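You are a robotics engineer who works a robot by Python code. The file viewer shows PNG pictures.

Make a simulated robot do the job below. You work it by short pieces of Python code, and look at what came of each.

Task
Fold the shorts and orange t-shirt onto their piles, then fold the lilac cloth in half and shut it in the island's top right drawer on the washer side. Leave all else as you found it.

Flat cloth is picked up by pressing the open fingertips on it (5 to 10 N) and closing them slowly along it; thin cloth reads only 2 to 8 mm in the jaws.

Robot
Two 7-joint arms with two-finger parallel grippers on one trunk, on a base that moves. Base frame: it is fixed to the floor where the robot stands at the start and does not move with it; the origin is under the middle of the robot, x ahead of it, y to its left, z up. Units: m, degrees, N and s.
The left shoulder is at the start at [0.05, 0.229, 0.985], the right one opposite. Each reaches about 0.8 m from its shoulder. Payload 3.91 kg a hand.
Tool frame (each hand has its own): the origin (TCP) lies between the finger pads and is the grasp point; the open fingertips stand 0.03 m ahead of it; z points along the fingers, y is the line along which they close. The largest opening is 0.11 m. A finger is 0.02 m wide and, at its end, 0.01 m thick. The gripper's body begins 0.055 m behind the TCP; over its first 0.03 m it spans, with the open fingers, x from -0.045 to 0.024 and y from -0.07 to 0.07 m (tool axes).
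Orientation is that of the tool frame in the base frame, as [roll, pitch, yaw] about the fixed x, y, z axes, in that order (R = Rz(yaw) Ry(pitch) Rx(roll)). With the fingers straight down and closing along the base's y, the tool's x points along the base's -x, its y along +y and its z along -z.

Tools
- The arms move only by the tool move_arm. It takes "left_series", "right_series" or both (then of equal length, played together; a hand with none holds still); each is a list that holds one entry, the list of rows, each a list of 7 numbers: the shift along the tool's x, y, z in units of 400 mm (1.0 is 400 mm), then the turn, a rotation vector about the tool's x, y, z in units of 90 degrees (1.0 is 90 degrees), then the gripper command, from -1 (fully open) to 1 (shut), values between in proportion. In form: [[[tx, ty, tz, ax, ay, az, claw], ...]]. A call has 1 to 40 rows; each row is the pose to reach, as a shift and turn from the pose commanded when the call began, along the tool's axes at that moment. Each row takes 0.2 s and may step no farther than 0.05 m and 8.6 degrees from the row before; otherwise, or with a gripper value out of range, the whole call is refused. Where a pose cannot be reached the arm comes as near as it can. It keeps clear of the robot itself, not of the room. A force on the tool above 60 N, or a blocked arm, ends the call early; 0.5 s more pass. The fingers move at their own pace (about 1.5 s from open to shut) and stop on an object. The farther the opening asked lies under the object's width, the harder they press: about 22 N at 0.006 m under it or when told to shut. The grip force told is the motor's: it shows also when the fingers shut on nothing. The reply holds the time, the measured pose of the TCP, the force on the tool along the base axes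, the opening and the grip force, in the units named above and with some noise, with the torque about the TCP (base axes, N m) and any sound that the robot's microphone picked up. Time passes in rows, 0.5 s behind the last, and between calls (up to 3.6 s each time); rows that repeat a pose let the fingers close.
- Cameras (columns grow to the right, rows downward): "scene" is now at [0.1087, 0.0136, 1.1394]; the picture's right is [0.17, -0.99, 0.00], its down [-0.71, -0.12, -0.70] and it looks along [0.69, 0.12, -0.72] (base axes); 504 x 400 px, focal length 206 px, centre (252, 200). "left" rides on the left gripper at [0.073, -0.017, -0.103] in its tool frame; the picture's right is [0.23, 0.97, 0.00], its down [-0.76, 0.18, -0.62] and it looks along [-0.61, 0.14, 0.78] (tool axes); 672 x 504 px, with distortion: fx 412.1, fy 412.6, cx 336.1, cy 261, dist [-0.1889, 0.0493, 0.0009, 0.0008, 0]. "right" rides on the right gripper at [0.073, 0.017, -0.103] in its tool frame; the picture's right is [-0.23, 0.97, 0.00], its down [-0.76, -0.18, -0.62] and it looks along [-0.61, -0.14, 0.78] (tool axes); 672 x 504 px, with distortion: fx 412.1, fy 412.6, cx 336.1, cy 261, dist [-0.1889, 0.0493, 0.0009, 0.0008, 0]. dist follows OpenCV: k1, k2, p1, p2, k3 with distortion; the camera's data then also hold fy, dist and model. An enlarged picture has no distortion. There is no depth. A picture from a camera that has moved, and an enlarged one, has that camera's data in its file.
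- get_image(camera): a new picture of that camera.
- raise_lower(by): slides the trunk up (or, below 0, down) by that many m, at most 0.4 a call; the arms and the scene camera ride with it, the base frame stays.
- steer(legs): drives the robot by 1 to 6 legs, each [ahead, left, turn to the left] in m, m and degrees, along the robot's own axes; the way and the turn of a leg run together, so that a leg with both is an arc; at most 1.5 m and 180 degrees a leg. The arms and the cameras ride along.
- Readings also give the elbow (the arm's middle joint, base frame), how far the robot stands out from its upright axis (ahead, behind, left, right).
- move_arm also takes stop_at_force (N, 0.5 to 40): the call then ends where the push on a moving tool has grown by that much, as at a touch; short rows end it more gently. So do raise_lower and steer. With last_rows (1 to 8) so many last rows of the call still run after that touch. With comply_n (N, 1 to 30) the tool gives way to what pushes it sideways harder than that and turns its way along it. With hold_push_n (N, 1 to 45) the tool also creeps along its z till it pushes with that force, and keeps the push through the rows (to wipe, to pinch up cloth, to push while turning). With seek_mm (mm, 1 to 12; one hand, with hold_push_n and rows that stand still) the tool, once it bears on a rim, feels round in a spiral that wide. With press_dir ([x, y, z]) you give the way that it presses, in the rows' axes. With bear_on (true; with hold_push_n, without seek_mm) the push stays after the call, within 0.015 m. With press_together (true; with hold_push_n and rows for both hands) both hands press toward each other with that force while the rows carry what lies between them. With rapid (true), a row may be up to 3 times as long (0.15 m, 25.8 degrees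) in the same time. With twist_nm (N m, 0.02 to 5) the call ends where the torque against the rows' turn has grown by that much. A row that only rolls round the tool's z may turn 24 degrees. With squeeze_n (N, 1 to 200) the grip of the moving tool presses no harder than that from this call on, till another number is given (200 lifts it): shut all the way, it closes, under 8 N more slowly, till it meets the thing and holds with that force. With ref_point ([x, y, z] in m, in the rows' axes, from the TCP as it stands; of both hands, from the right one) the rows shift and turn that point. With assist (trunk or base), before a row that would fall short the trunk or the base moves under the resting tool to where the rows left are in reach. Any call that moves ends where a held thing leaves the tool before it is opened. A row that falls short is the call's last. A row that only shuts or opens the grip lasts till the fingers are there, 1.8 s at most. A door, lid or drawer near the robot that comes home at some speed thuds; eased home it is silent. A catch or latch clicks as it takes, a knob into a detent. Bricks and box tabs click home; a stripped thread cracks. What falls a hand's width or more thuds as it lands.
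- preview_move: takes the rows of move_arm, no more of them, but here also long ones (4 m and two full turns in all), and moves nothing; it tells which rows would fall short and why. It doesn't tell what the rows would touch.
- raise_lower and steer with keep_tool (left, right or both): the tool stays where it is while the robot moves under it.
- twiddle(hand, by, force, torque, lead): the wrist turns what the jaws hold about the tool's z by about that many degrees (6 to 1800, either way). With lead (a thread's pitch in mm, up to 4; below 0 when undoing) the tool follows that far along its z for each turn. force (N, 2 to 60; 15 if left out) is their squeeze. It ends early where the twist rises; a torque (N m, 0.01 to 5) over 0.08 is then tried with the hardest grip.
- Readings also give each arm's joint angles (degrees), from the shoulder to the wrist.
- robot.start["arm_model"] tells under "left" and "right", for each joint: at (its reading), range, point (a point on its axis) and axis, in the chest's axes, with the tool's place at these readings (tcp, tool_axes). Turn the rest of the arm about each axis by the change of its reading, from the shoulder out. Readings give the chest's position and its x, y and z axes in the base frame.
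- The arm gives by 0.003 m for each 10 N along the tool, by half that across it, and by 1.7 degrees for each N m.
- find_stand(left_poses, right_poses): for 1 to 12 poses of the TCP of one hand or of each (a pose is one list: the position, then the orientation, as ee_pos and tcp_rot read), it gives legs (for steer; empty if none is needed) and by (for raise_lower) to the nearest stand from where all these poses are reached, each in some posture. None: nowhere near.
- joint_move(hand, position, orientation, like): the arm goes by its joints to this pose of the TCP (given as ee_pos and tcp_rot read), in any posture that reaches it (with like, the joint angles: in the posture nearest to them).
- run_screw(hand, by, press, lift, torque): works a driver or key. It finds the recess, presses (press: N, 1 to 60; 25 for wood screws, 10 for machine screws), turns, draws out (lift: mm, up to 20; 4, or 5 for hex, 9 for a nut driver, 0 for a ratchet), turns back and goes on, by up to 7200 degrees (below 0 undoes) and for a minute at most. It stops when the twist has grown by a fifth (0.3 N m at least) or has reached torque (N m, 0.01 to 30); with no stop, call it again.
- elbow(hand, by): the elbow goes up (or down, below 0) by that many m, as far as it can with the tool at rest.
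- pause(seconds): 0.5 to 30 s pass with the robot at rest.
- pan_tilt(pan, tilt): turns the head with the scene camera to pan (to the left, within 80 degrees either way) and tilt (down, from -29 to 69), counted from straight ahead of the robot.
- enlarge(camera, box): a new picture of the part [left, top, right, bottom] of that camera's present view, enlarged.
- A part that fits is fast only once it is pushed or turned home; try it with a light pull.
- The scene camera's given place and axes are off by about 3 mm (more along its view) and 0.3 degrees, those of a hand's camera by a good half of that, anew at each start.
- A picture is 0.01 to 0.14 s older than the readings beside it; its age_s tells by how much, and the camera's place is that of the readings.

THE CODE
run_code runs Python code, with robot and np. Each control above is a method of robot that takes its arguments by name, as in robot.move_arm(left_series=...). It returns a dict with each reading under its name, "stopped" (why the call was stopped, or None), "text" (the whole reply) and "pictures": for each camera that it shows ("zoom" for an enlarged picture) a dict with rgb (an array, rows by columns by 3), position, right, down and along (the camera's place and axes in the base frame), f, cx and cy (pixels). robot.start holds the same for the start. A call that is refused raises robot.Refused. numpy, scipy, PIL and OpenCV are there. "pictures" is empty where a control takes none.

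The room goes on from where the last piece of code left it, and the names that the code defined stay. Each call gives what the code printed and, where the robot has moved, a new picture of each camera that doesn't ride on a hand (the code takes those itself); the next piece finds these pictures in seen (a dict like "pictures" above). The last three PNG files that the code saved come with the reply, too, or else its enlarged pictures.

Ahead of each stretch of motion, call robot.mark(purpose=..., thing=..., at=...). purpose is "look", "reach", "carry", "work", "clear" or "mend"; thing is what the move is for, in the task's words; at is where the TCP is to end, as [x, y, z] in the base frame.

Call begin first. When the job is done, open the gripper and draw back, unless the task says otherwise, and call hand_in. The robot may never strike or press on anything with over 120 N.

Request:
begin()

```text
The code runs in /workdir/runs/start0.
clock: 0.0
left_ee_pos: [0.4239, 0.2458, 0.9144]
left_tcp_rot: [179.8, -0.2, 179.7]
left_contact_force: [0.0, 0.0, 0.0]
left_moment: [0.0, 0.0, 0.0]
left_gripper_width: 0.11
left_gripper_force: 0.0
left_joint angles: [-37.5, 135.0, 44.0, 107.4, 122.2, -77.9, 43.9]
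left_elbow: [0.201, 0.439, 1.1581]
right_ee_pos: [0.4053, -0.0975, 0.9263]
right_tcp_rot: [180.0, 0.5, 179.9]
right_contact_force: [0.0, 0.0, 0.0]
right_moment: [0.0, 0.0, 0.0]
right_gripper_width: 0.11
right_gripper_force: 0.2
right_joint angles: [109.2, 32.6, -88.6, 105.9, -71.6, 96.6, -105.3]
right_elbow: [0.307, -0.379, 1.075]
trunk travel left (down, up): [-0.205, 0.298]
robot x, y, heading: [0.0019, -0.0003, 0.1]
stands out: [0.47, 0.3, 0.51, 0.44]
chest position: [-0.0002, -0.0001, 0.9851]
chest axes: [[1.0, 0.0, 0.0], [0.0, 1.0, 0.0], [0.0, 0.0, 1.0]]
head pan, tilt: [9.8, 45.9]
at 0 s; pictures: scene
```

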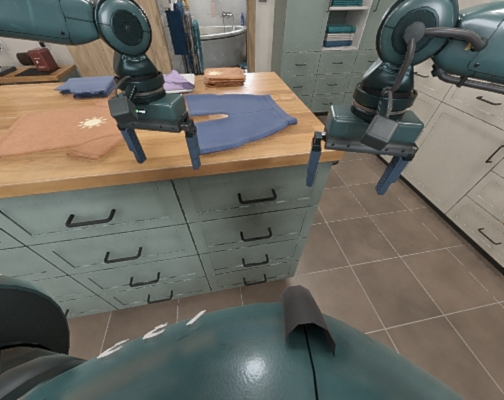

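```python
import numpy as np, json
from PIL import Image
print(robot.start.keys())
print({k:v for k,v in robot.start.items() if k not in('pictures','text')})
for k,v in robot.start['pictures'].items():
    print(k,{a:b for a,b in v.items() if a!='rgb'})
def save(p,name,scale=1):
    im=Image.fromarray(p['rgb'])
    if scale!=1: im=im.resize((int(im.width*scale),int(im.height*scale)),Image.LANCZOS)
    im.save(name)
r=robot.enlarge(camera='scene',box=[0,30,340,300])
print(r['text']); print({a:b for a,b in r['pictures']['zoom'].items() if a!='rgb'}, r['pictures']['zoom']['rgb'].shape)
save(r['pictures']['zoom'],'z.png')
for h in ('left','right'):
    r=robot.get_image(camera=h)
    save(r['pictures'][h],h+'.png')
```

```text
dict_keys(['stopped', 'text', 'clock', 'left_ee_pos', 'left_tcp_rot', 'left_contact_force', 'left_moment', 'left_gripper_width', 'left_gripper_force', 'left_joint angles', 'left_elbow', 'right_ee_pos', 'right_tcp_rot', 'right_contact_force', 'right_moment', 'right_gripper_width', 'right_gripper_force', 'right_joint angles', 'right_elbow', 'trunk travel left (down, up)', 'robot x, y, heading', 'stands out', 'chest position', 'chest axes', 'head pan, tilt', 'pictures', 'arm_model'])
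{'stopped': None, 'clock': 0.0, 'left_ee_pos': [0.4239, 0.2458, 0.9144], 'left_tcp_rot': [179.8, -0.2, 179.7], 'left_contact_force': [0.0, 0.0, 0.0], 'left_moment': [0.0, 0.0, 0.0], 'left_gripper_width': 0.11, 'left_gripper_force': 0.0, 'left_joint angles': [-37.5, 135.0, 44.0, 107.4, 122.2, -77.9, 43.9], 'left_elbow': [0.201, 0.439, 1.1581], 'right_ee_pos': [0.4053, -0.0975, 0.9263], 'right_tcp_rot': [180.0, 0.5, 179.9], 'right_contact_force': [0.0, 0.0, 0.0], 'right_moment': [0.0, 0.0, 0.0], 'right_gripper_width': 0.11, 'right_gripper_force': 0.2, 'right_joint angles': [109.2, 32.6, -88.6, 105.9, -71.6, 96.6, -105.3], 'right_elbow': [0.307, -0.379, 1.075], 'trunk travel left (down, up)': [-0.205, 0.298], 'robot x, y, heading': [0.0019, -0.0003, 0.1], 'stands out': [0.47, 0.3, 0.51, 0.44], 'chest position': [-0.0002, -0.0001, 0.9851], 'chest axes': [[1.0, 0.0, 0.0], [0.0, 1.0, 0.0], [0.0, 0.0, 1.0]], 'head pan, tilt': [9.8, 45.9], 'arm_model': {'left': {'at': [-37.48, 134.96, 43.98, 107.45, 122.16, -77.91, 43.89], 'range': [[-66.0, 170.0], [-23.0, 147.0], [-147.0, 147.0], [2.0, 144.0], [-164.0, 164.0], [-115.0, 115.0], [-172.0, 172.0]], 'point': [[0.05, 0.1646, 0.0], [0.05, 0.229, 0.0], [0.09, 0.2948, 0.0522], [0.2007, 0.4385, 0.1729], [0.2814, 0.3838, 0.1627], [0.4244, 0.245, 0.1191], [0.4243, 0.2452, 0.0641]], 'axis': [[0.0, -1.0, 0.0], [0.7935, 0.0, -0.6085], [-0.43, -0.7076, -0.5608], [0.2412, 0.5085, -0.8266], [-0.7011, 0.6802, 0.214], [-0.6965, -0.7176, -0.0007], [0.0028, -0.0037, 1.0]], 'slides': [False, False, False, False, False, False, False], 'tcp': [0.4239, 0.2457, -0.0709], 'tool_axes': [[-1.0, 0.0044, 0.0028], [0.0044, 1.0, 0.0037], [-0.0028, 0.0037, -1.0]]}, 'right': {'at': [109.19, 32.59, -88.58, 105.94, -71.63, 96.59, -105.28], 'range': [[-66.0, 170.0],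 [-23.0, 147.0], [-147.0, 147.0], [2.0, 144.0], [-164.0, 164.0], [-115.0, 115.0], [-172.0, 172.0]], 'point': [[0.05, -0.1646, 0.0], [0.05, -0.229, 0.0], [0.124, -0.2791, 0.0258], [0.3067, -0.3791, 0.0898], [0.35, -0.2929, 0.1075], [0.4035, -0.0975, 0.1312], [0.404, -0.0975, 0.0762]], 'axis': [[0.0, -1.0, 0.0], [0.3286, 0.0, -0.9445], [0.7958, -0.5386, 0.2769], [-0.3411, -0.0208, 0.9398], [0.2626, 0.9578, 0.1166], [-0.9641, 0.2654, -0.0087], [0.0088, -0.0006, -1.0]], 'slides': [False, False, False, False, False, False, False], 'tcp': [0.4052, -0.0976, -0.0587], 'tool_axes': [[-1.0, 0.002, -0.0088], [0.002, 1.0, -0.0005], [0.0088, -0.0006, -1.0]]}}}
scene {'position': array([0.1087, 0.0136, 1.1394]), 'right': array([ 0.1698, -0.9855,  0.    ]), 'down': array([-0.7071, -0.1219, -0.6965]), 'along': array([ 0.6864,  0.1183, -0.7175]), 'f': 206.0, 'cx': 252.0, 'cy': 200.0, 'age_s': 0.039}
right {'position': array([ 0.3316, -0.0802,  1.0285]), 'right': array([2.300e-01, 9.732e-01, 8.000e-04]), 'down': array([ 0.7562, -0.1792,  0.6293]), 'along': array([ 0.6126, -0.1442, -0.7772]), 'f': 412.1, 'cx': 336.1, 'cy': 261.0, 'fy': 412.6, 'dist': array([-0.1889,  0.0493,  0.0009,  0.0008,  0.    ]), 'model': 'radial', 'age_s': 0.034}
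left {'position': array([0.3516, 0.229 , 1.018 ]), 'right': array([-0.2222,  0.975 ,  0.0039]), 'down': array([0.765 , 0.1718, 0.6207]), 'along': array([ 0.6045,  0.141 , -0.7841]), 'f': 412.1, 'cx': 336.1, 'cy': 261.0, 'fy': 412.6, 'dist': array([-0.1889,  0.0493,  0.0009,  0.0008,  0.    ]), 'model': 'radial', 'age_s': 0.031}
1.48 times; it has an f, cx and cy of its own
{'position': array([0.1087, 0.0136, 1.1394]), 'right': array([ 0.1698, -0.9855,  0.    ]), 'down': array([-0.7071, -0.1219, -0.6965]), 'along': array([ 0.6864,  0.1183, -0.7175]), 'f': 305.2, 'cx': 373.3, 'cy': 251.9, 'age_s': 0.039} (400, 504, 3)
at 0 s; pictures: z.png, left.png, right.png
```

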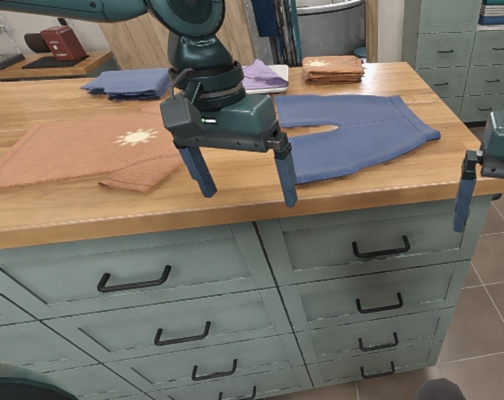

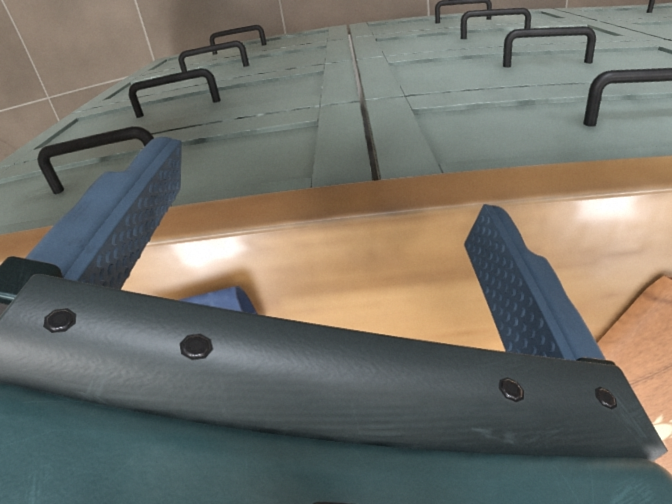

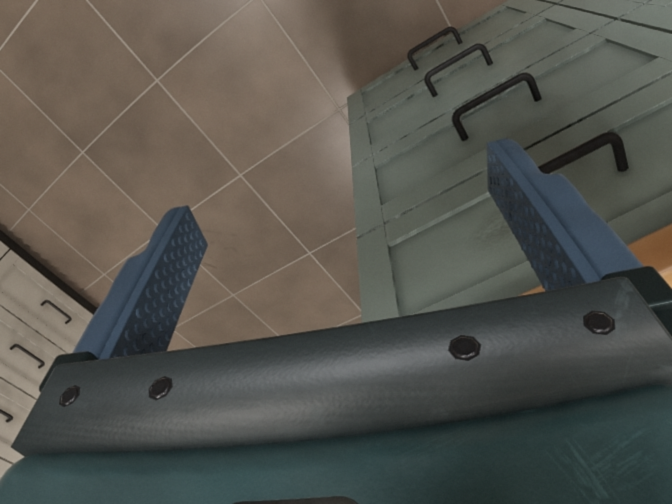

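```python
robot.mark(purpose='look',thing='island and washer',at=[0.4239,0.2458,0.9144])
views=[]
for i,(p,t) in enumerate([(55,22),(-50,15)]):
    r=robot.pan_tilt(pan=p,tilt=t)
    print(r['text'][-300:])
    im=robot.get_image(camera='scene')['pictures']['scene']
    views.append(im); save(im,f'v{i}.png',2)
```

```text
3]
right_elbow: [0.307, -0.379, 1.075]
trunk travel left (down, up): [-0.205, 0.298]
robot x, y, heading: [0.0019, -0.0003, 0.1]
stands out: [0.47, 0.3, 0.51, 0.44]
chest position: [-0.0002, -0.0001, 0.9851]
chest axes: [[1.0, 0.0, 0.0], [0.0, 1.0, 0.0], [0.0, 0.0, 1.0]]
head pan, tilt: [54.9, 22.0]
]
right_elbow: [0.307, -0.379, 1.075]
trunk travel left (down, up): [-0.205, 0.298]
robot x, y, heading: [0.0019, -0.0003, 0.1]
stands out: [0.47, 0.3, 0.51, 0.44]
chest position: [-0.0002, -0.0001, 0.9851]
chest axes: [[1.0, 0.0, 0.0], [0.0, 1.0, 0.0], [0.0, 0.0, 1.0]]
head pan, tilt: [-50.1, 15.0]
at 4 s; pictures: scene, v0.png, v1.png
```

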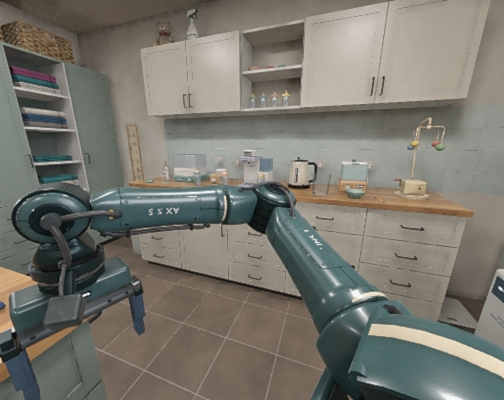

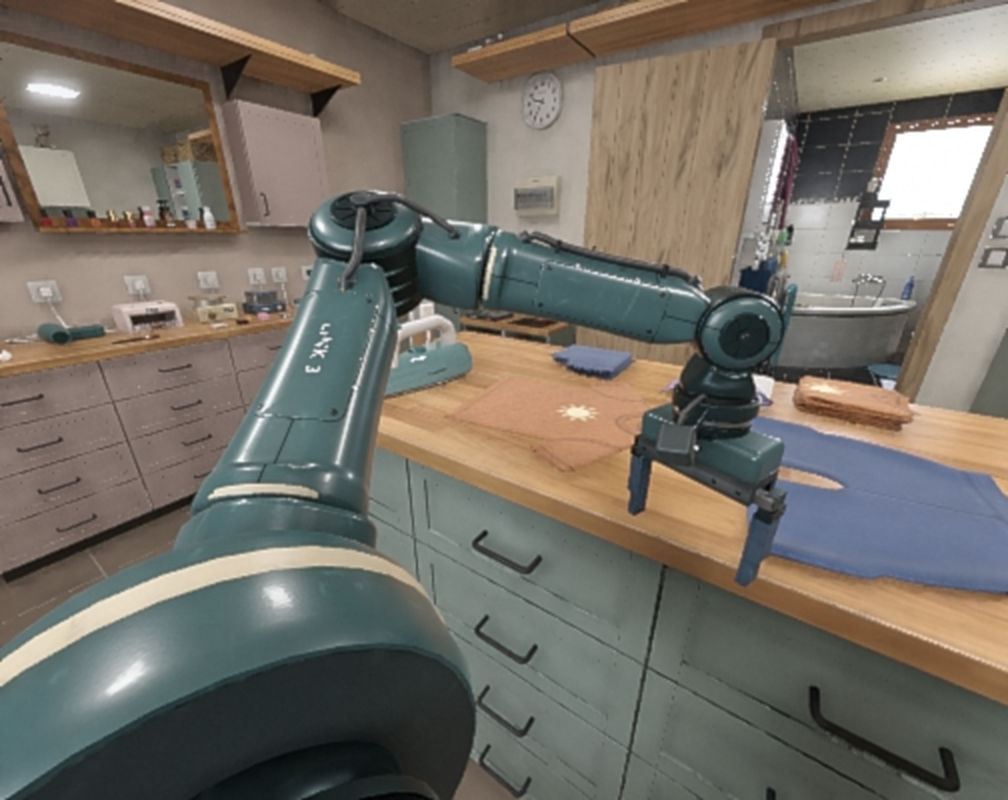

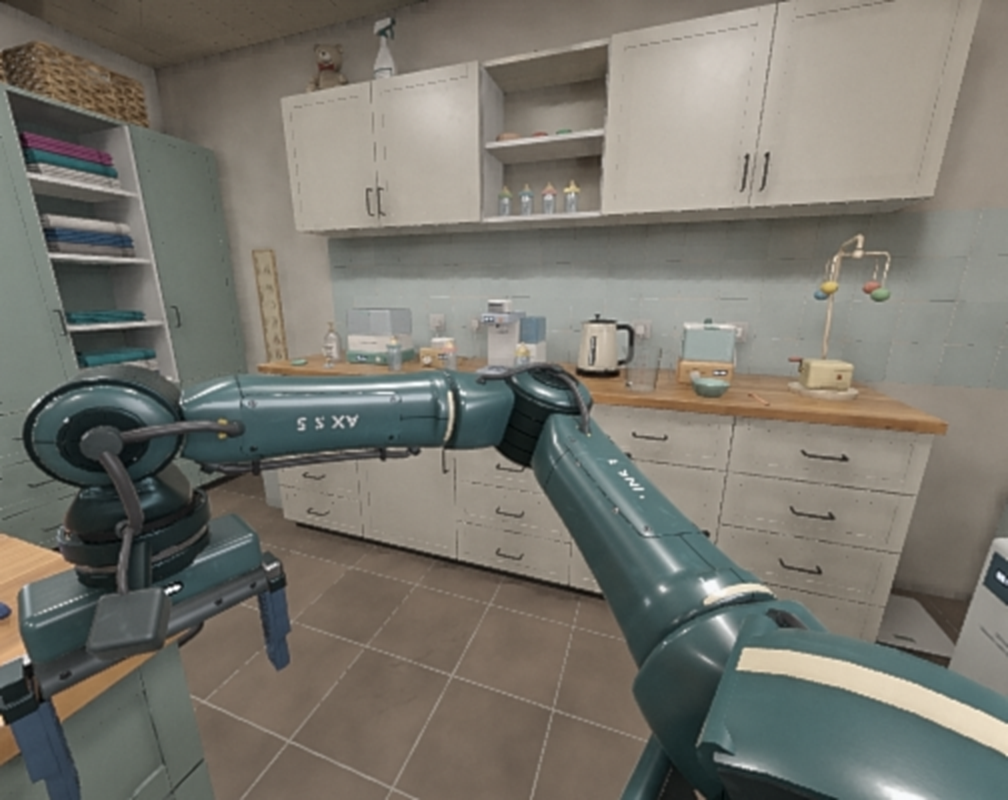

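```python
r=robot.pan_tilt(pan=-80,tilt=15)
im=robot.get_image(camera='scene')['pictures']['scene']
views.append(im); save(im,f'v2.png',2)
```

```text
at 5 s; pictures: scene, v2.png
```

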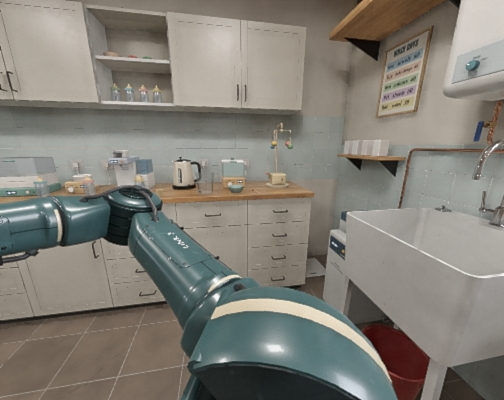

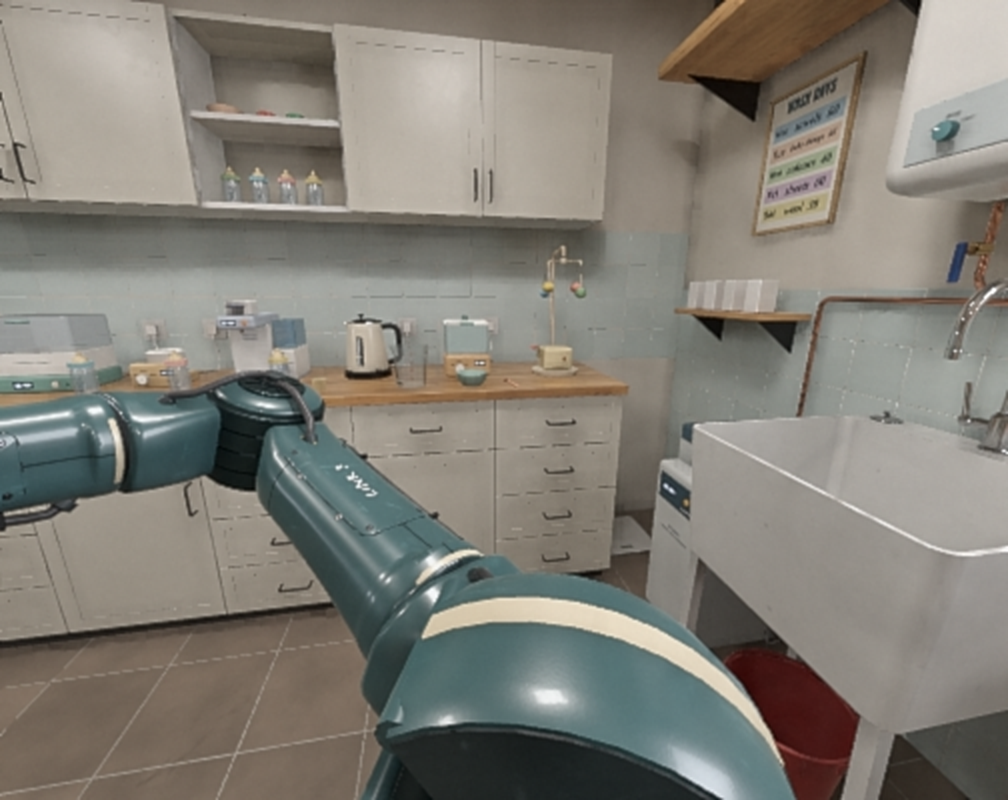

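```python
r=robot.pan_tilt(pan=80,tilt=15)
im=robot.get_image(camera='scene')['pictures']['scene']
views.append(im); save(im,f'v3.png',2)
```

```text
at 8 s; pictures: scene, v3.png
```

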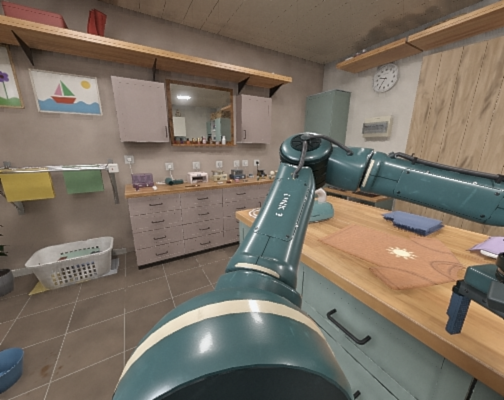

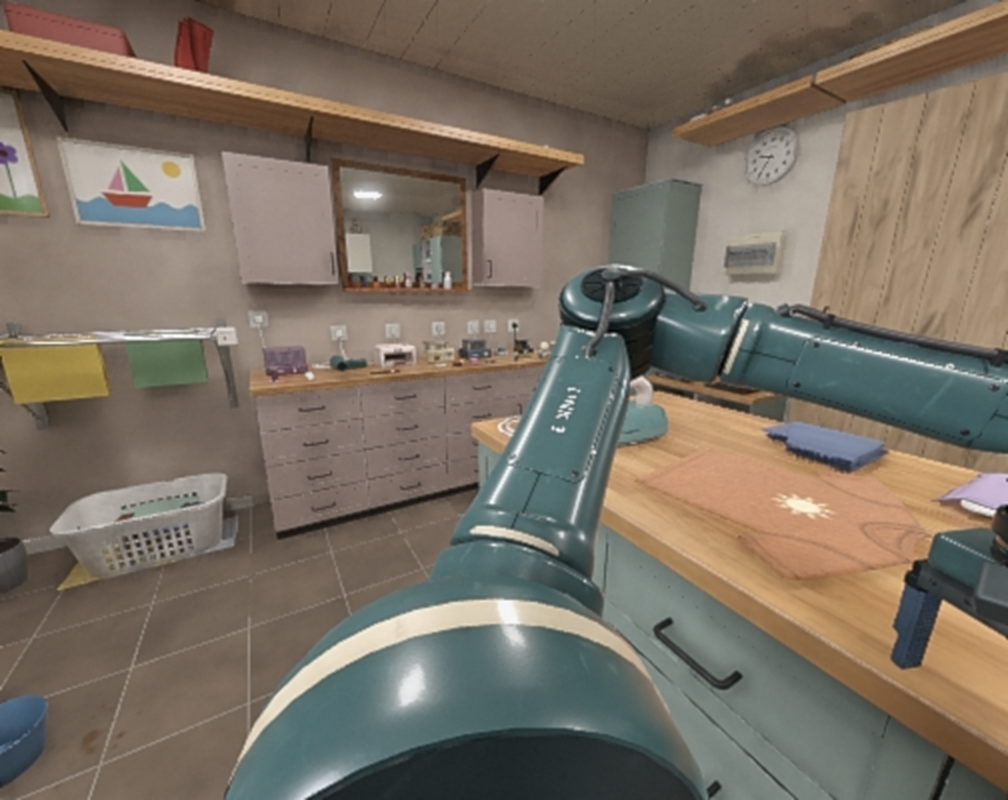

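```python
robot.mark(purpose='look',thing='clothes on the island',at=[0.4239,0.2458,1.20])
r=robot.pan_tilt(pan=30,tilt=42)
A0=robot.get_image(camera='scene')['pictures']['scene']; save(A0,'a0.png',2)
r=robot.raise_lower(by=0.29)
print(r['text'])
A1=robot.get_image(camera='scene')['pictures']['scene']; save(A1,'a1.png',2)
```

```text
clock: 13.5
left_ee_pos: [0.4237, 0.2458, 1.2032]
left_tcp_rot: [179.8, -0.2, 179.7]
left_contact_force: [0.1, -0.1, 0.1]
left_moment: [0.02, 0.01, 0.01]
left_gripper_width: 0.11
left_gripper_force: 0.0
left_joint angles: [-37.5, 135.0, 43.7, 107.6, 122.2, -77.6, 43.9]
left_elbow: [0.2008, 0.438, 1.448]
right_ee_pos: [0.4053, -0.0977, 1.216]
right_tcp_rot: [180.0, 0.5, 179.9]
right_contact_force: [0.0, -0.3, -0.1]
right_moment: [0.04, 0.0, 0.0]
right_gripper_width: 0.11
right_gripper_force: 0.2
right_joint angles: [109.1, 32.6, -88.6, 106.0, -71.7, 96.6, -105.2]
right_elbow: [0.3069, -0.379, 1.365]
trunk travel left (down, up): [-0.495, 0.008]
robot x, y, heading: [0.0019, -0.0003, 0.1]
stands out: [0.47, 0.3, 0.51, 0.44]
chest position: [-0.0002, -0.0001, 1.2754]
chest axes: [[1.0, 0.0, 0.0001], [0.0, 1.0, 0.0], [-0.0001, 0.0, 1.0]]
head pan, tilt: [30.0, 42.0]
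at 14 s; pictures: scene, a0.png, a1.png
```

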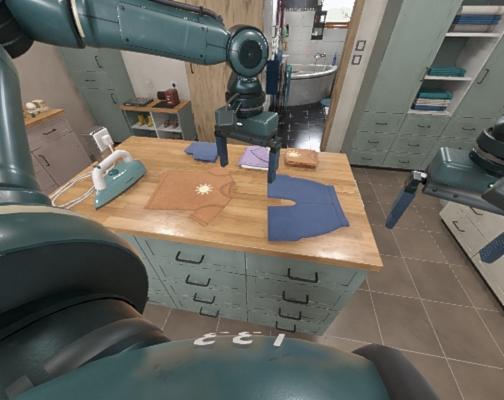

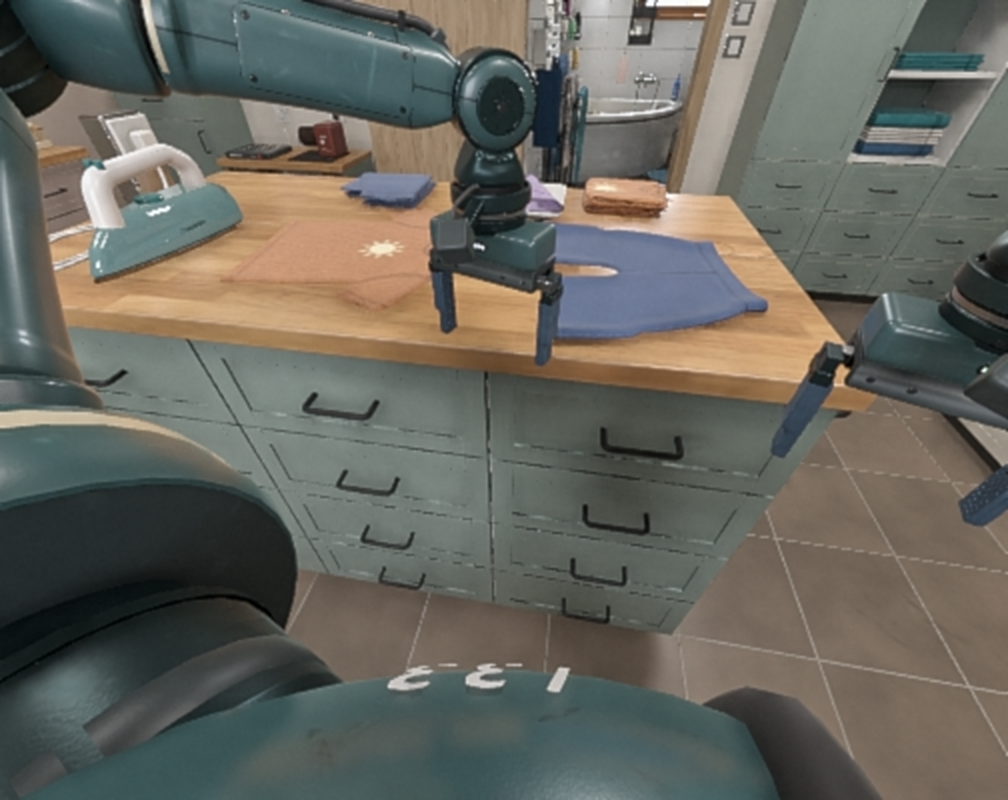

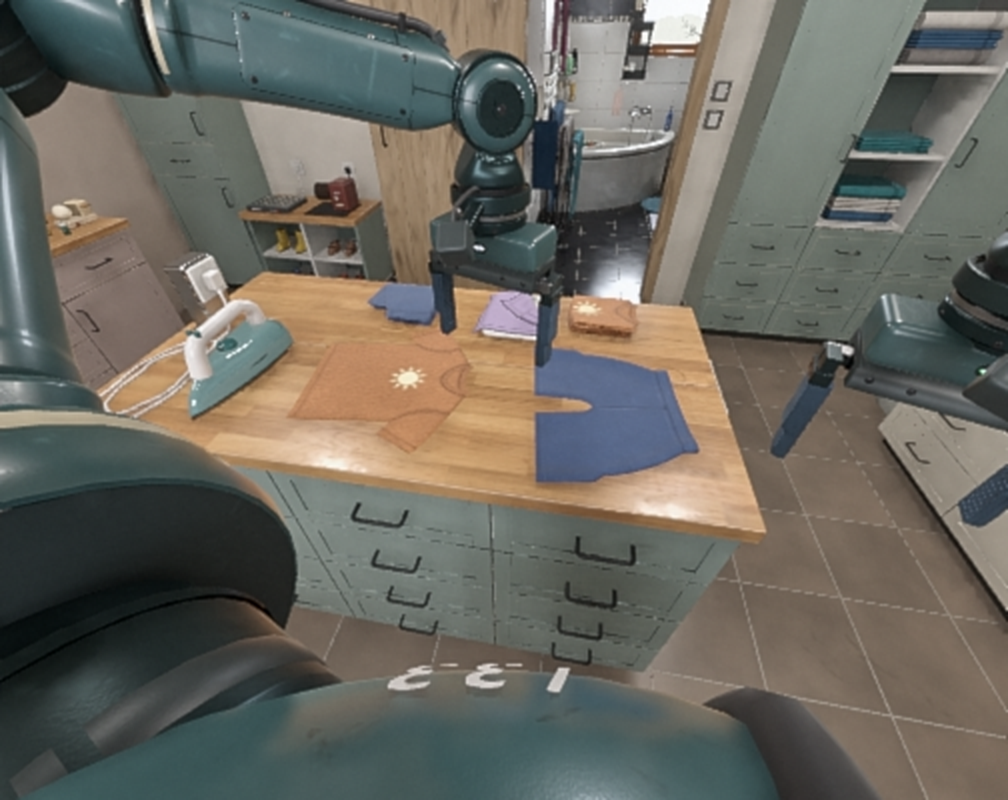

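```python
def zoom(box,name,cam='scene',scale=2):
    p=robot.enlarge(camera=cam,box=box)['pictures']['zoom']
    save(p,name,scale); return p
Z1=zoom([170,120,330,190],'z1.png')
Z2=zoom([130,140,260,240],'z2.png')
Z3=zoom([250,150,390,275],'z3.png')
print(Z1['rgb'].shape,Z2['rgb'].shape,Z3['rgb'].shape)
```

```text
(400, 504, 3) (400, 504, 3) (400, 504, 3)
at 14 s; pictures: z1.png, z2.png, z3.png
```

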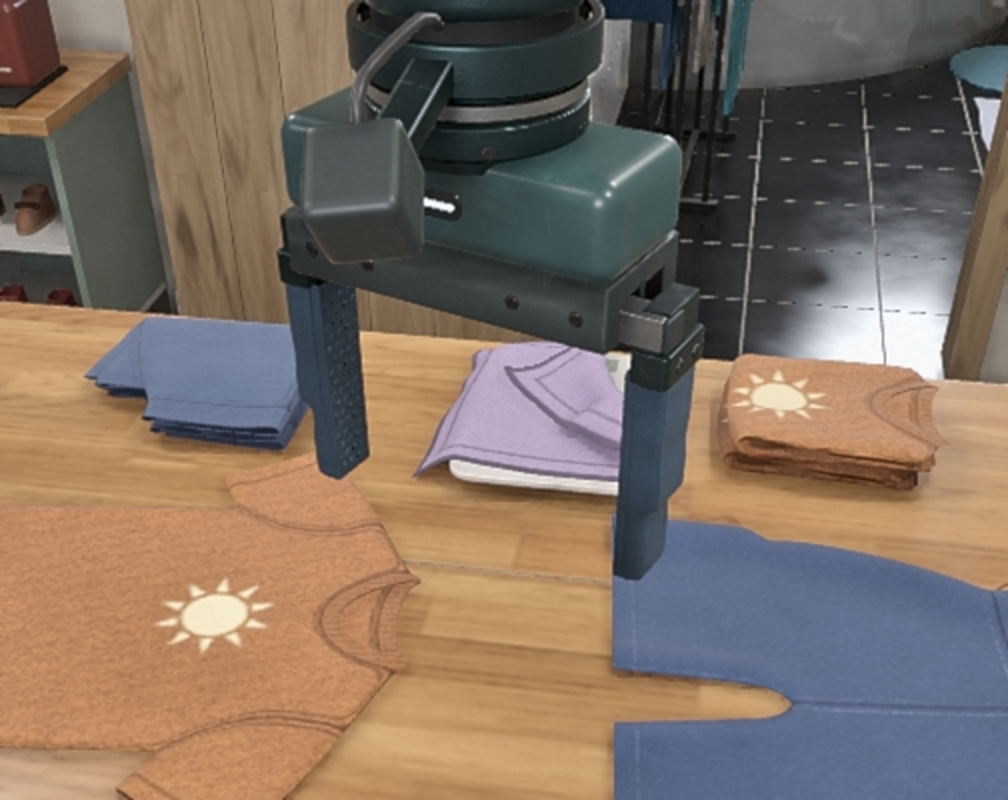

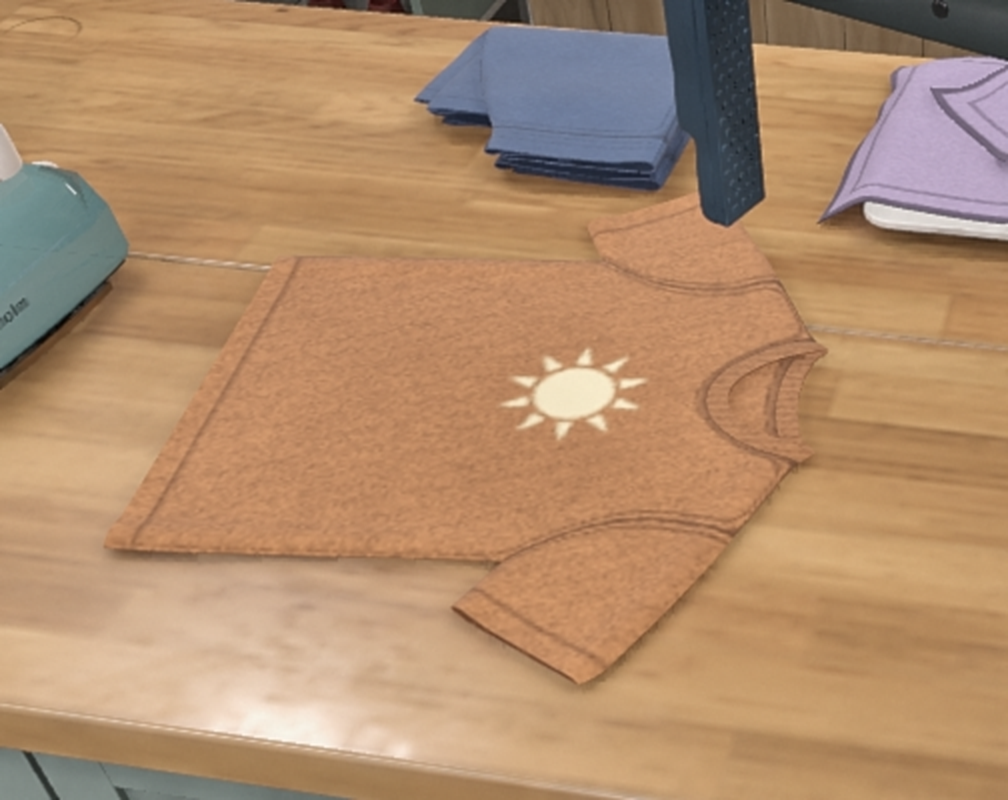

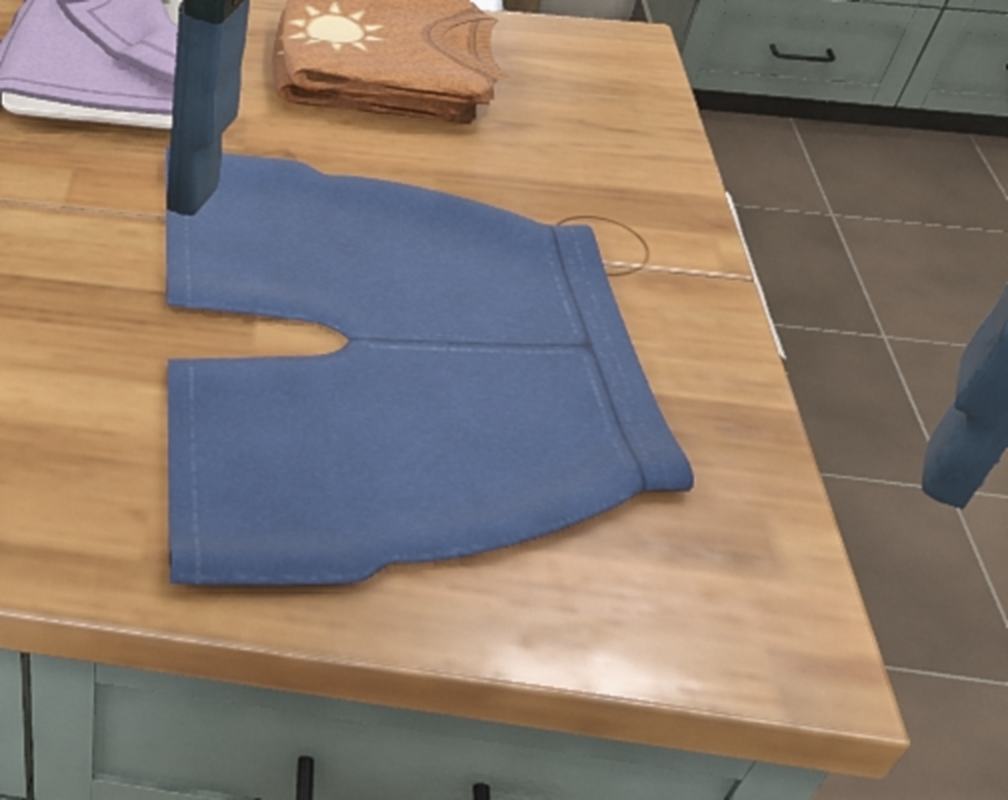

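```python
Z4=zoom([180,130,240,178],'z1.png')
Z5=zoom([230,132,290,180],'z2.png')
Z6=zoom([272,135,332,183],'z3.png')
```

```text
at 14 s; pictures: z1.png, z2.png, z3.png
```

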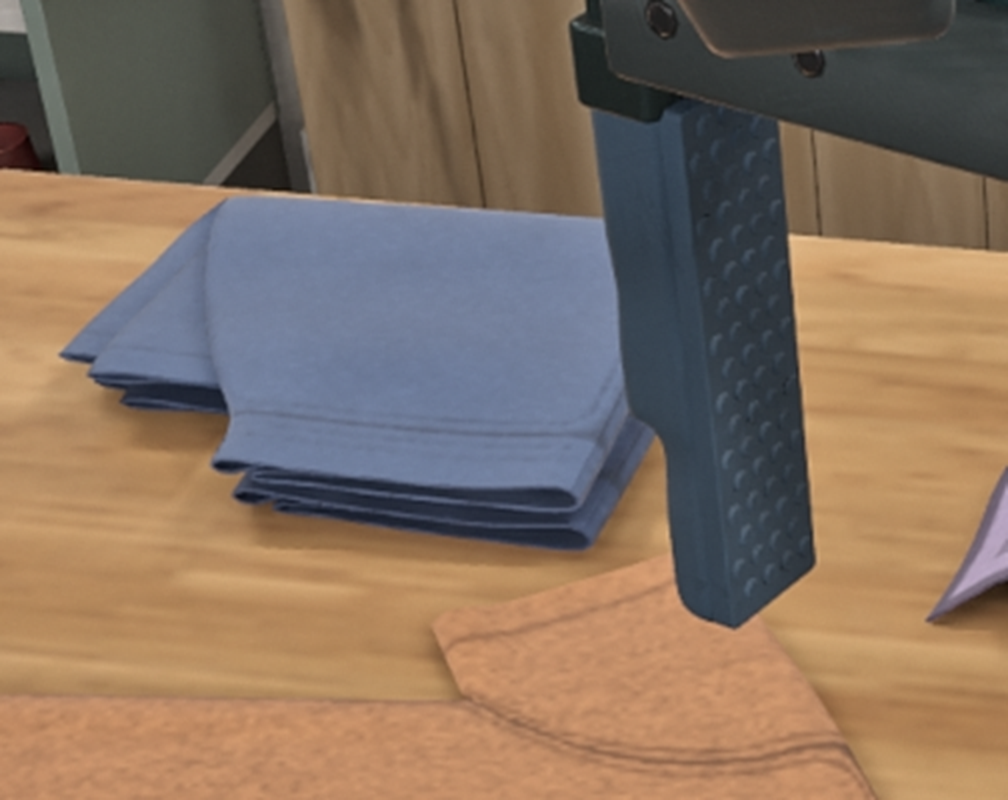

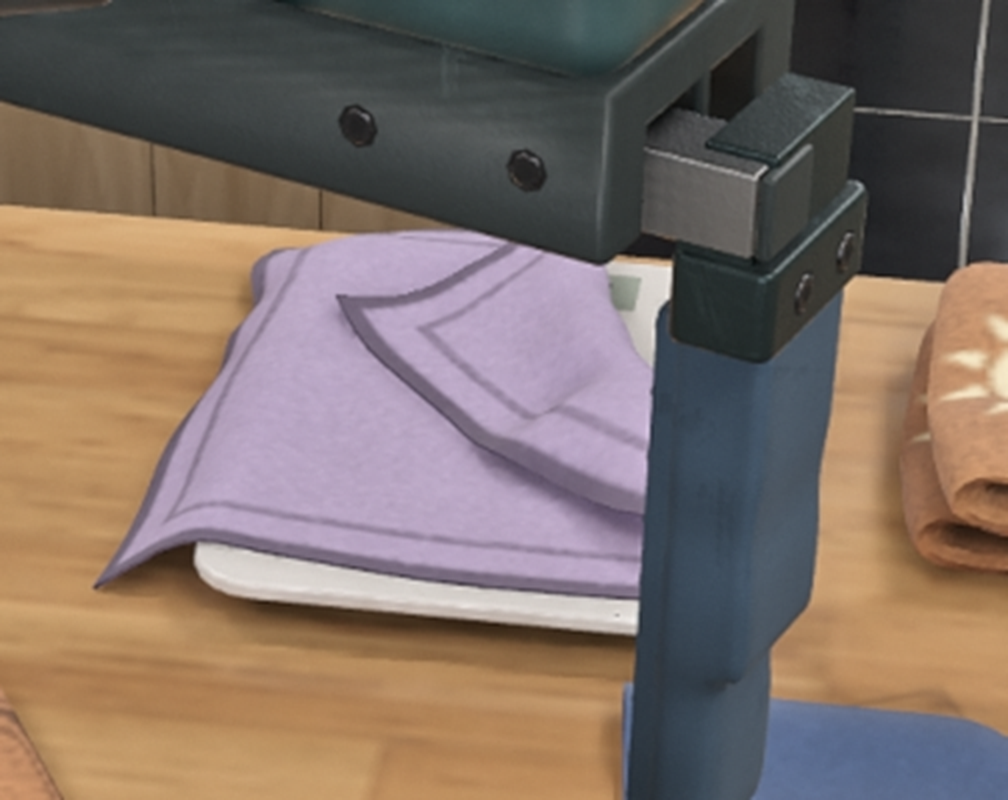

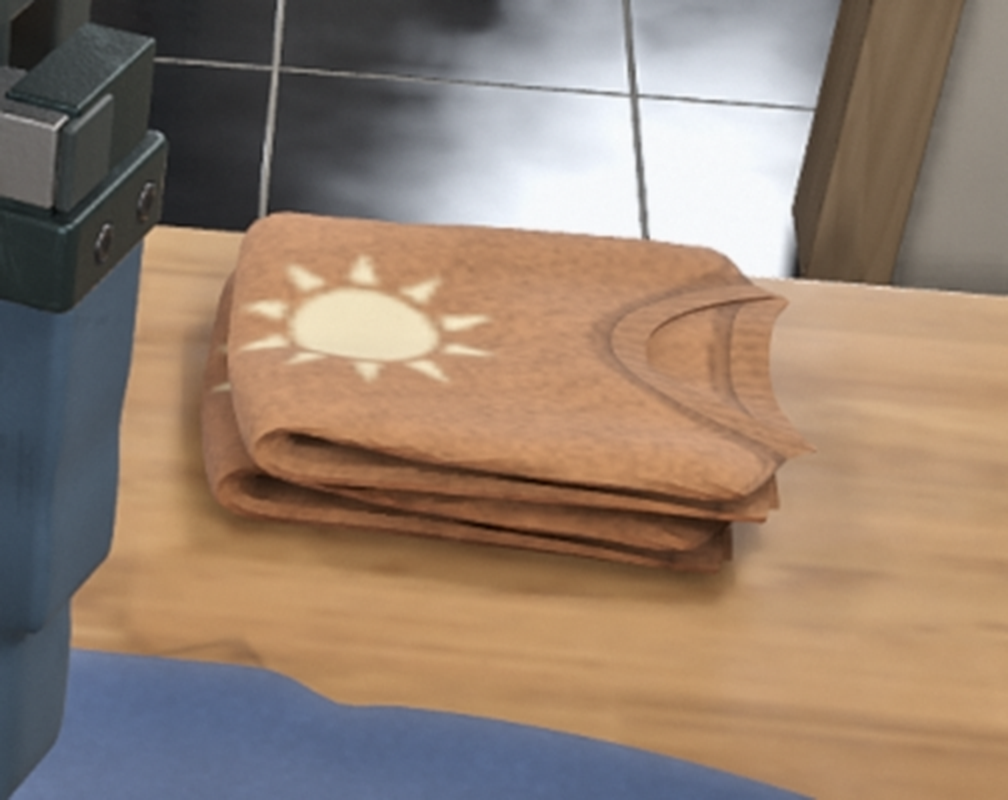

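```python
import cv2
from scipy.spatial.transform import Rotation as Rot
np.set_printoptions(precision=4,suppress=True)
def ray(p,u,v):
    if 'dist' in p:
        K=np.array([[p['f'],0,p['cx']],[0,p['fy'],p['cy']],[0,0,1]])
        x,y=cv2.undistortPointsIter(np.array([[[u,v]]],float),K,np.array(p['dist']),None,None,(3,50,1e-9))[0,0]
    else:
        x=(u-p['cx'])/p['f']; y=(v-p['cy'])/p['f']
    d=x*np.array(p['right'])+y*np.array(p['down'])+np.array(p['along'])
    return np.array(p['position']),d/np.linalg.norm(d)
def onz(p,u,v,z,s=1):
    o,d=ray(p,u/s,v/s); return o+d*(z-o[2])/d[2]
def tri(obs):
    A=np.zeros((3,3));b=np.zeros(3);L=[]
    for p,u,v,s in obs:
        o,d=ray(p,u/s,v/s); M=np.eye(3)-np.outer(d,d);A+=M;b+=M@o;L.append((o,M))
    X=np.linalg.solve(A,b); return X,[np.linalg.norm(M@(X-o)) for o,M in L]
def proj(p,X):
    X=np.atleast_2d(X)-np.array(p['position'])
    c=np.stack([X@np.array(p['right']),X@np.array(p['down']),X@np.array(p['along'])],1)
    x=c[:,0]/c[:,2];y=c[:,1]/c[:,2]
    if 'dist' in p:
        k1,k2,p1,p2,k3=p['dist'];r2=x*x+y*y;k=1+k1*r2+k2*r2*r2
        x,y=x*k+2*p1*x*y+p2*(r2+2*x*x),y*k+p1*(r2+2*y*y)+2*p2*x*y
        return np.stack([x*p['f']+p['cx'],y*p['fy']+p['cy']],1)
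    return np.stack([x*p['f']+p['cx'],y*p['f']+p['cy']],1)
for n,a,b in [('sun',(380,249),(407,378)),('hem',(222,280),(291,415)),('farR',(731,196),(692,307)),('sleeve',(386,307),(412,451)),('waist',(767,308),(698,451)),('crotch',(618,271),(593,406)),('iron tip',(96,280),(192,416))]:
    print(n,tri([(A0,*a,2),(A1,*b,2)]))
```

```text
sun (array([0.6105, 0.586 , 0.859 ]), [np.float64(0.0007729927814756936), np.float64(0.0007729927814757785)])
hem (array([0.3997, 0.7101, 0.8598]), [np.float64(0.0025292604004613748), np.float64(0.0025292604004614784)])
farR (array([1.261 , 0.1017, 0.8556]), [np.float64(0.0011420053694929607), np.float64(0.0011420053694929499)])
sleeve (array([0.4475, 0.4295, 0.8678]), [np.float64(0.0041855702548899715), np.float64(0.004185570254890041)])
waist (array([ 0.7036, -0.0159,  0.8678]), [np.float64(0.00043547037129202596), np.float64(0.00043547037129198655)])
crotch (array([0.729 , 0.1953, 0.861 ]), [np.float64(0.0012052452723820776), np.float64(0.0012052452723820908)])
iron tip (array([0.3011, 0.8786, 0.8595]), [np.float64(6.074605635092057e-06), np.float64(6.074605635113298e-06)])
at 14 s; pictures: none, as the robot has not moved
```

```python
ZT=0.857
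c1=onz(Z3,908,742,ZT,2); c2=onz(Z3,668,27,ZT,2); e1=onz(Z3,0,610,ZT,2); e2=onz(Z2,0,702,ZT,2); e3=onz(Z2,620,775,ZT,2)
print(c1,c2,e1,e2,e3)
d=e2-c1; print(np.degrees(np.arctan2(d[1],d[0]))-90); d=c2-c1; print(np.degrees(np.arctan2(d[1],d[0])),np.linalg.norm(d))
print(onz(A1,263,271,ZT,2))
```

```text
[ 0.5968 -0.1404  0.857 ] [1.2487 0.1029 0.857 ] [0.4419 0.2805 0.857 ] [0.3001 0.668  0.857 ] [0.412  0.3901 0.857 ]
20.149809355264807
20.468164456752177 0.6958851327820184
[0.8065 1.3451 0.857 ]
at 14 s; pictures: none, as the robot has not moved
```

```python
TH=np.radians(20.2); O=np.array([0.5968,-0.1404,0.])
RI=Rot.from_euler('z',TH).as_matrix()
def W(x,y,z=ZT): return O+RI@np.array([x,y,z])
def I(X): return RI.T@(np.array(X)-O)
def plan(ps,xr,yr,z=None,ppm=1000,name=None,grid=0.05,pts=()):
    z=ZT if z is None else z
    xs=np.arange(xr[1],xr[0],-1/ppm); ys=np.arange(yr[1],yr[0],-1/ppm)
    Y,X=np.meshgrid(ys,xs)
    P=np.stack([X.ravel(),Y.ravel(),np.full(X.size,z)],1)@RI.T+O
    out=np.zeros(X.shape+(3,),np.uint8)
    if isinstance(ps,dict): ps=[ps]
    for p in ps:
        uv=proj(p,P).astype(np.float32); h,w=p['rgb'].shape[:2]
        dep=(P-p['position'])@p['along']
        rr=np.linalg.norm(np.cross(P-p['position'],p['along']),axis=1)/np.maximum(dep,1e-6)
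        ok=((uv[:,0]>=0.5)&(uv[:,0]<w-1)&(uv[:,1]>=0.5)&(uv[:,1]<h-1)&(dep>0)&(rr<1.7)).reshape(X.shape)
        im=cv2.remap(p['rgb'],uv[:,0].reshape(X.shape)-0.5,uv[:,1].reshape(X.shape)-0.5,cv2.INTER_CUBIC)
        out[ok]=im[ok]
    if grid:
        ov=out.copy()
        for g in np.arange(np.ceil(xr[0]/grid)*grid,xr[1],grid):
            r=int(round((xr[1]-g)*ppm)); cv2.line(ov,(0,r),(out.shape[1],r),(255,255,255),1)
        for g in np.arange(np.ceil(yr[0]/grid)*grid,yr[1],grid):
            c=int(round((yr[1]-g)*ppm)); cv2.line(ov,(c,0),(c,out.shape[0]),(255,255,255),1)
        out=cv2.addWeighted(ov,0.3,out,0.7,0)
        for g in np.arange(np.ceil(xr[0]/grid)*grid,xr[1],grid):
            r=int(round((xr[1]-g)*ppm)); cv2.putText(out,f'{g:.2f}',(2,r-2),0,0.4,(255,255,0),1)
        for g in np.arange(np.ceil(yr[0]/grid)*grid,yr[1],grid):
            c=int(round((yr[1]-g)*ppm)); cv2.putText(out,f'{g:.2f}',(c-14,12),0,0.4,(255,255,0),1)
    for q in pts:
        cv2.circle(out,(int((yr[1]-q[1])*ppm),int((xr[1]-q[0])*ppm)),4,(255,0,0),-1)
    if name: Image.fromarray(out).save(name)
    return out
Z7=zoom([40,110,170,215],'tmp.png')
plan([A1,Z7,Z1,Z2,Z3],(-0.05,0.8),(-0.05,1.4),name='plan.png',ppm=900)
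print('robot in island frame',I([0,0,0]))
```

```text
robot in island frame [-0.5116  0.3378  0.    ]
at 14 s; pictures: tmp.png, plan.png
```

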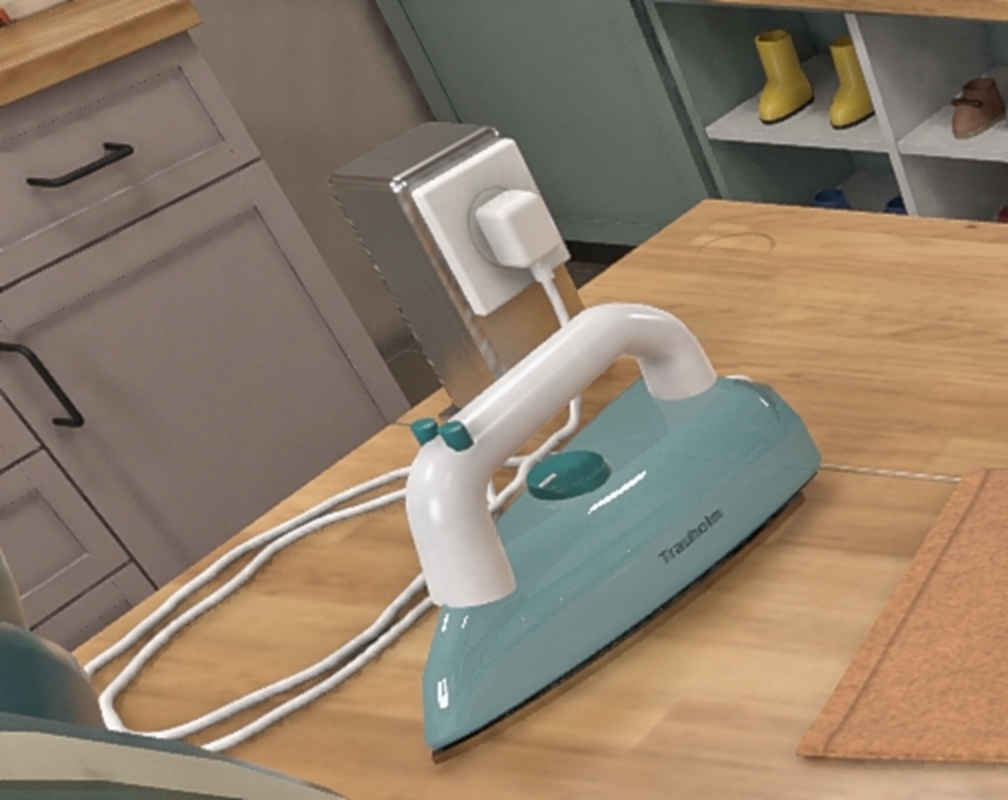

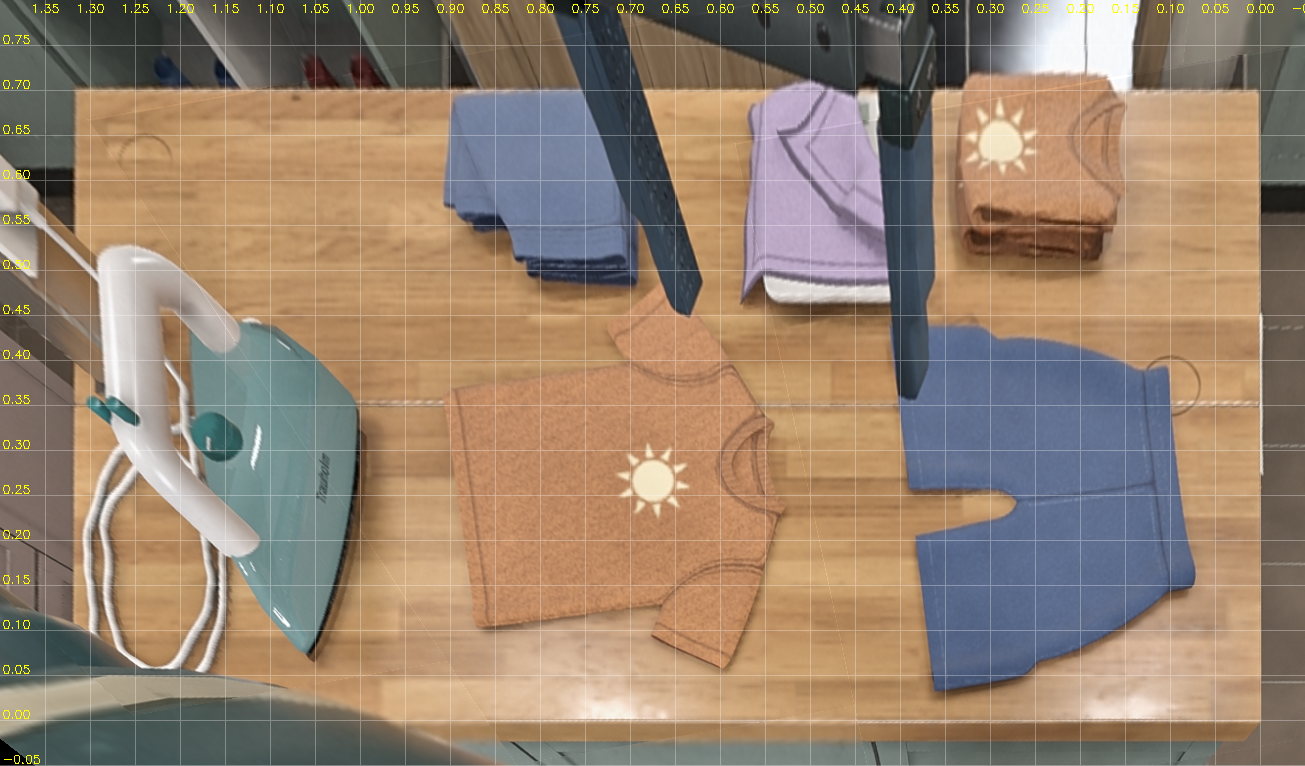

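```python
def Rtool(yaw=0,tilt=0,roll=0):
    # island-frame attitude: fingers down; yaw about z (0: closing along island Y, camera toward the front); tilt>0: fingers lean toward the hand's ahead
    R0=np.diag([-1.,1,-1])
    return RI@Rot.from_euler('z',yaw,degrees=True).as_matrix()@Rot.from_euler('y',-tilt,degrees=True).as_matrix()@Rot.from_euler('x',roll,degrees=True).as_matrix()@R0
def rpy(R): return Rot.from_matrix(R).as_euler('xyz',degrees=True)
def pose(x,y,z,yaw=0,tilt=0): return [float(a) for a in list(W(x,y,z))+list(rpy(Rtool(yaw,tilt)))]
print(Rtool(0,30)[:,2])
for X in (0.2,0.3,0.4,0.5,0.6):
  for t in (0,40):
    r=robot.find_stand(left_poses=[pose(X,0.5,0.89,0,t)],right_poses=[pose(X,0.25,0.89,0,t)])
    print(X,t,{k:v for k,v in r.items() if k in('legs','by','text')})
```

```text
[ 0.4692  0.1726 -0.866 ]
0.2 0 {'text': 'legs: [[0.15, 0.15, 0.0], [0.0, 0.0, 15.0]]\nby: -0.2', 'legs': [[0.15, 0.15, 0.0], [0.0, 0.0, 15.0]], 'by': -0.2}
0.2 40 {'text': 'legs: [[0.15, 0.075, 0.0]]\nby: -0.1', 'legs': [[0.15, 0.075, 0.0]], 'by': -0.1}
0.3 0 {'text': 'legs: None\nby: None', 'legs': None, 'by': None}
0.3 40 {'text': 'legs: [[0.15, 0.15, 0.0], [0.0, 0.0, 15.0]]\nby: -0.1', 'legs': [[0.15, 0.15, 0.0], [0.0, 0.0, 15.0]], 'by': -0.1}
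0.4 0 {'text': 'legs: None\nby: None', 'legs': None, 'by': None}
0.4 40 {'text': 'legs: [[0.15, 0.15, 0.0], [0.0, 0.0, 15.0]]\nby: -0.2', 'legs': [[0.15, 0.15, 0.0], [0.0, 0.0, 15.0]], 'by': -0.2}
0.5 0 {'text': 'legs: None\nby: None', 'legs': None, 'by': None}
0.5 40 {'text': 'legs: None\nby: None', 'legs': None, 'by': None}
0.6 0 {'text': 'legs: None\nby: None', 'legs': None, 'by': None}
0.6 40 {'text': 'legs: None\nby: None', 'legs': None, 'by': None}
at 14 s; pictures: scene
```

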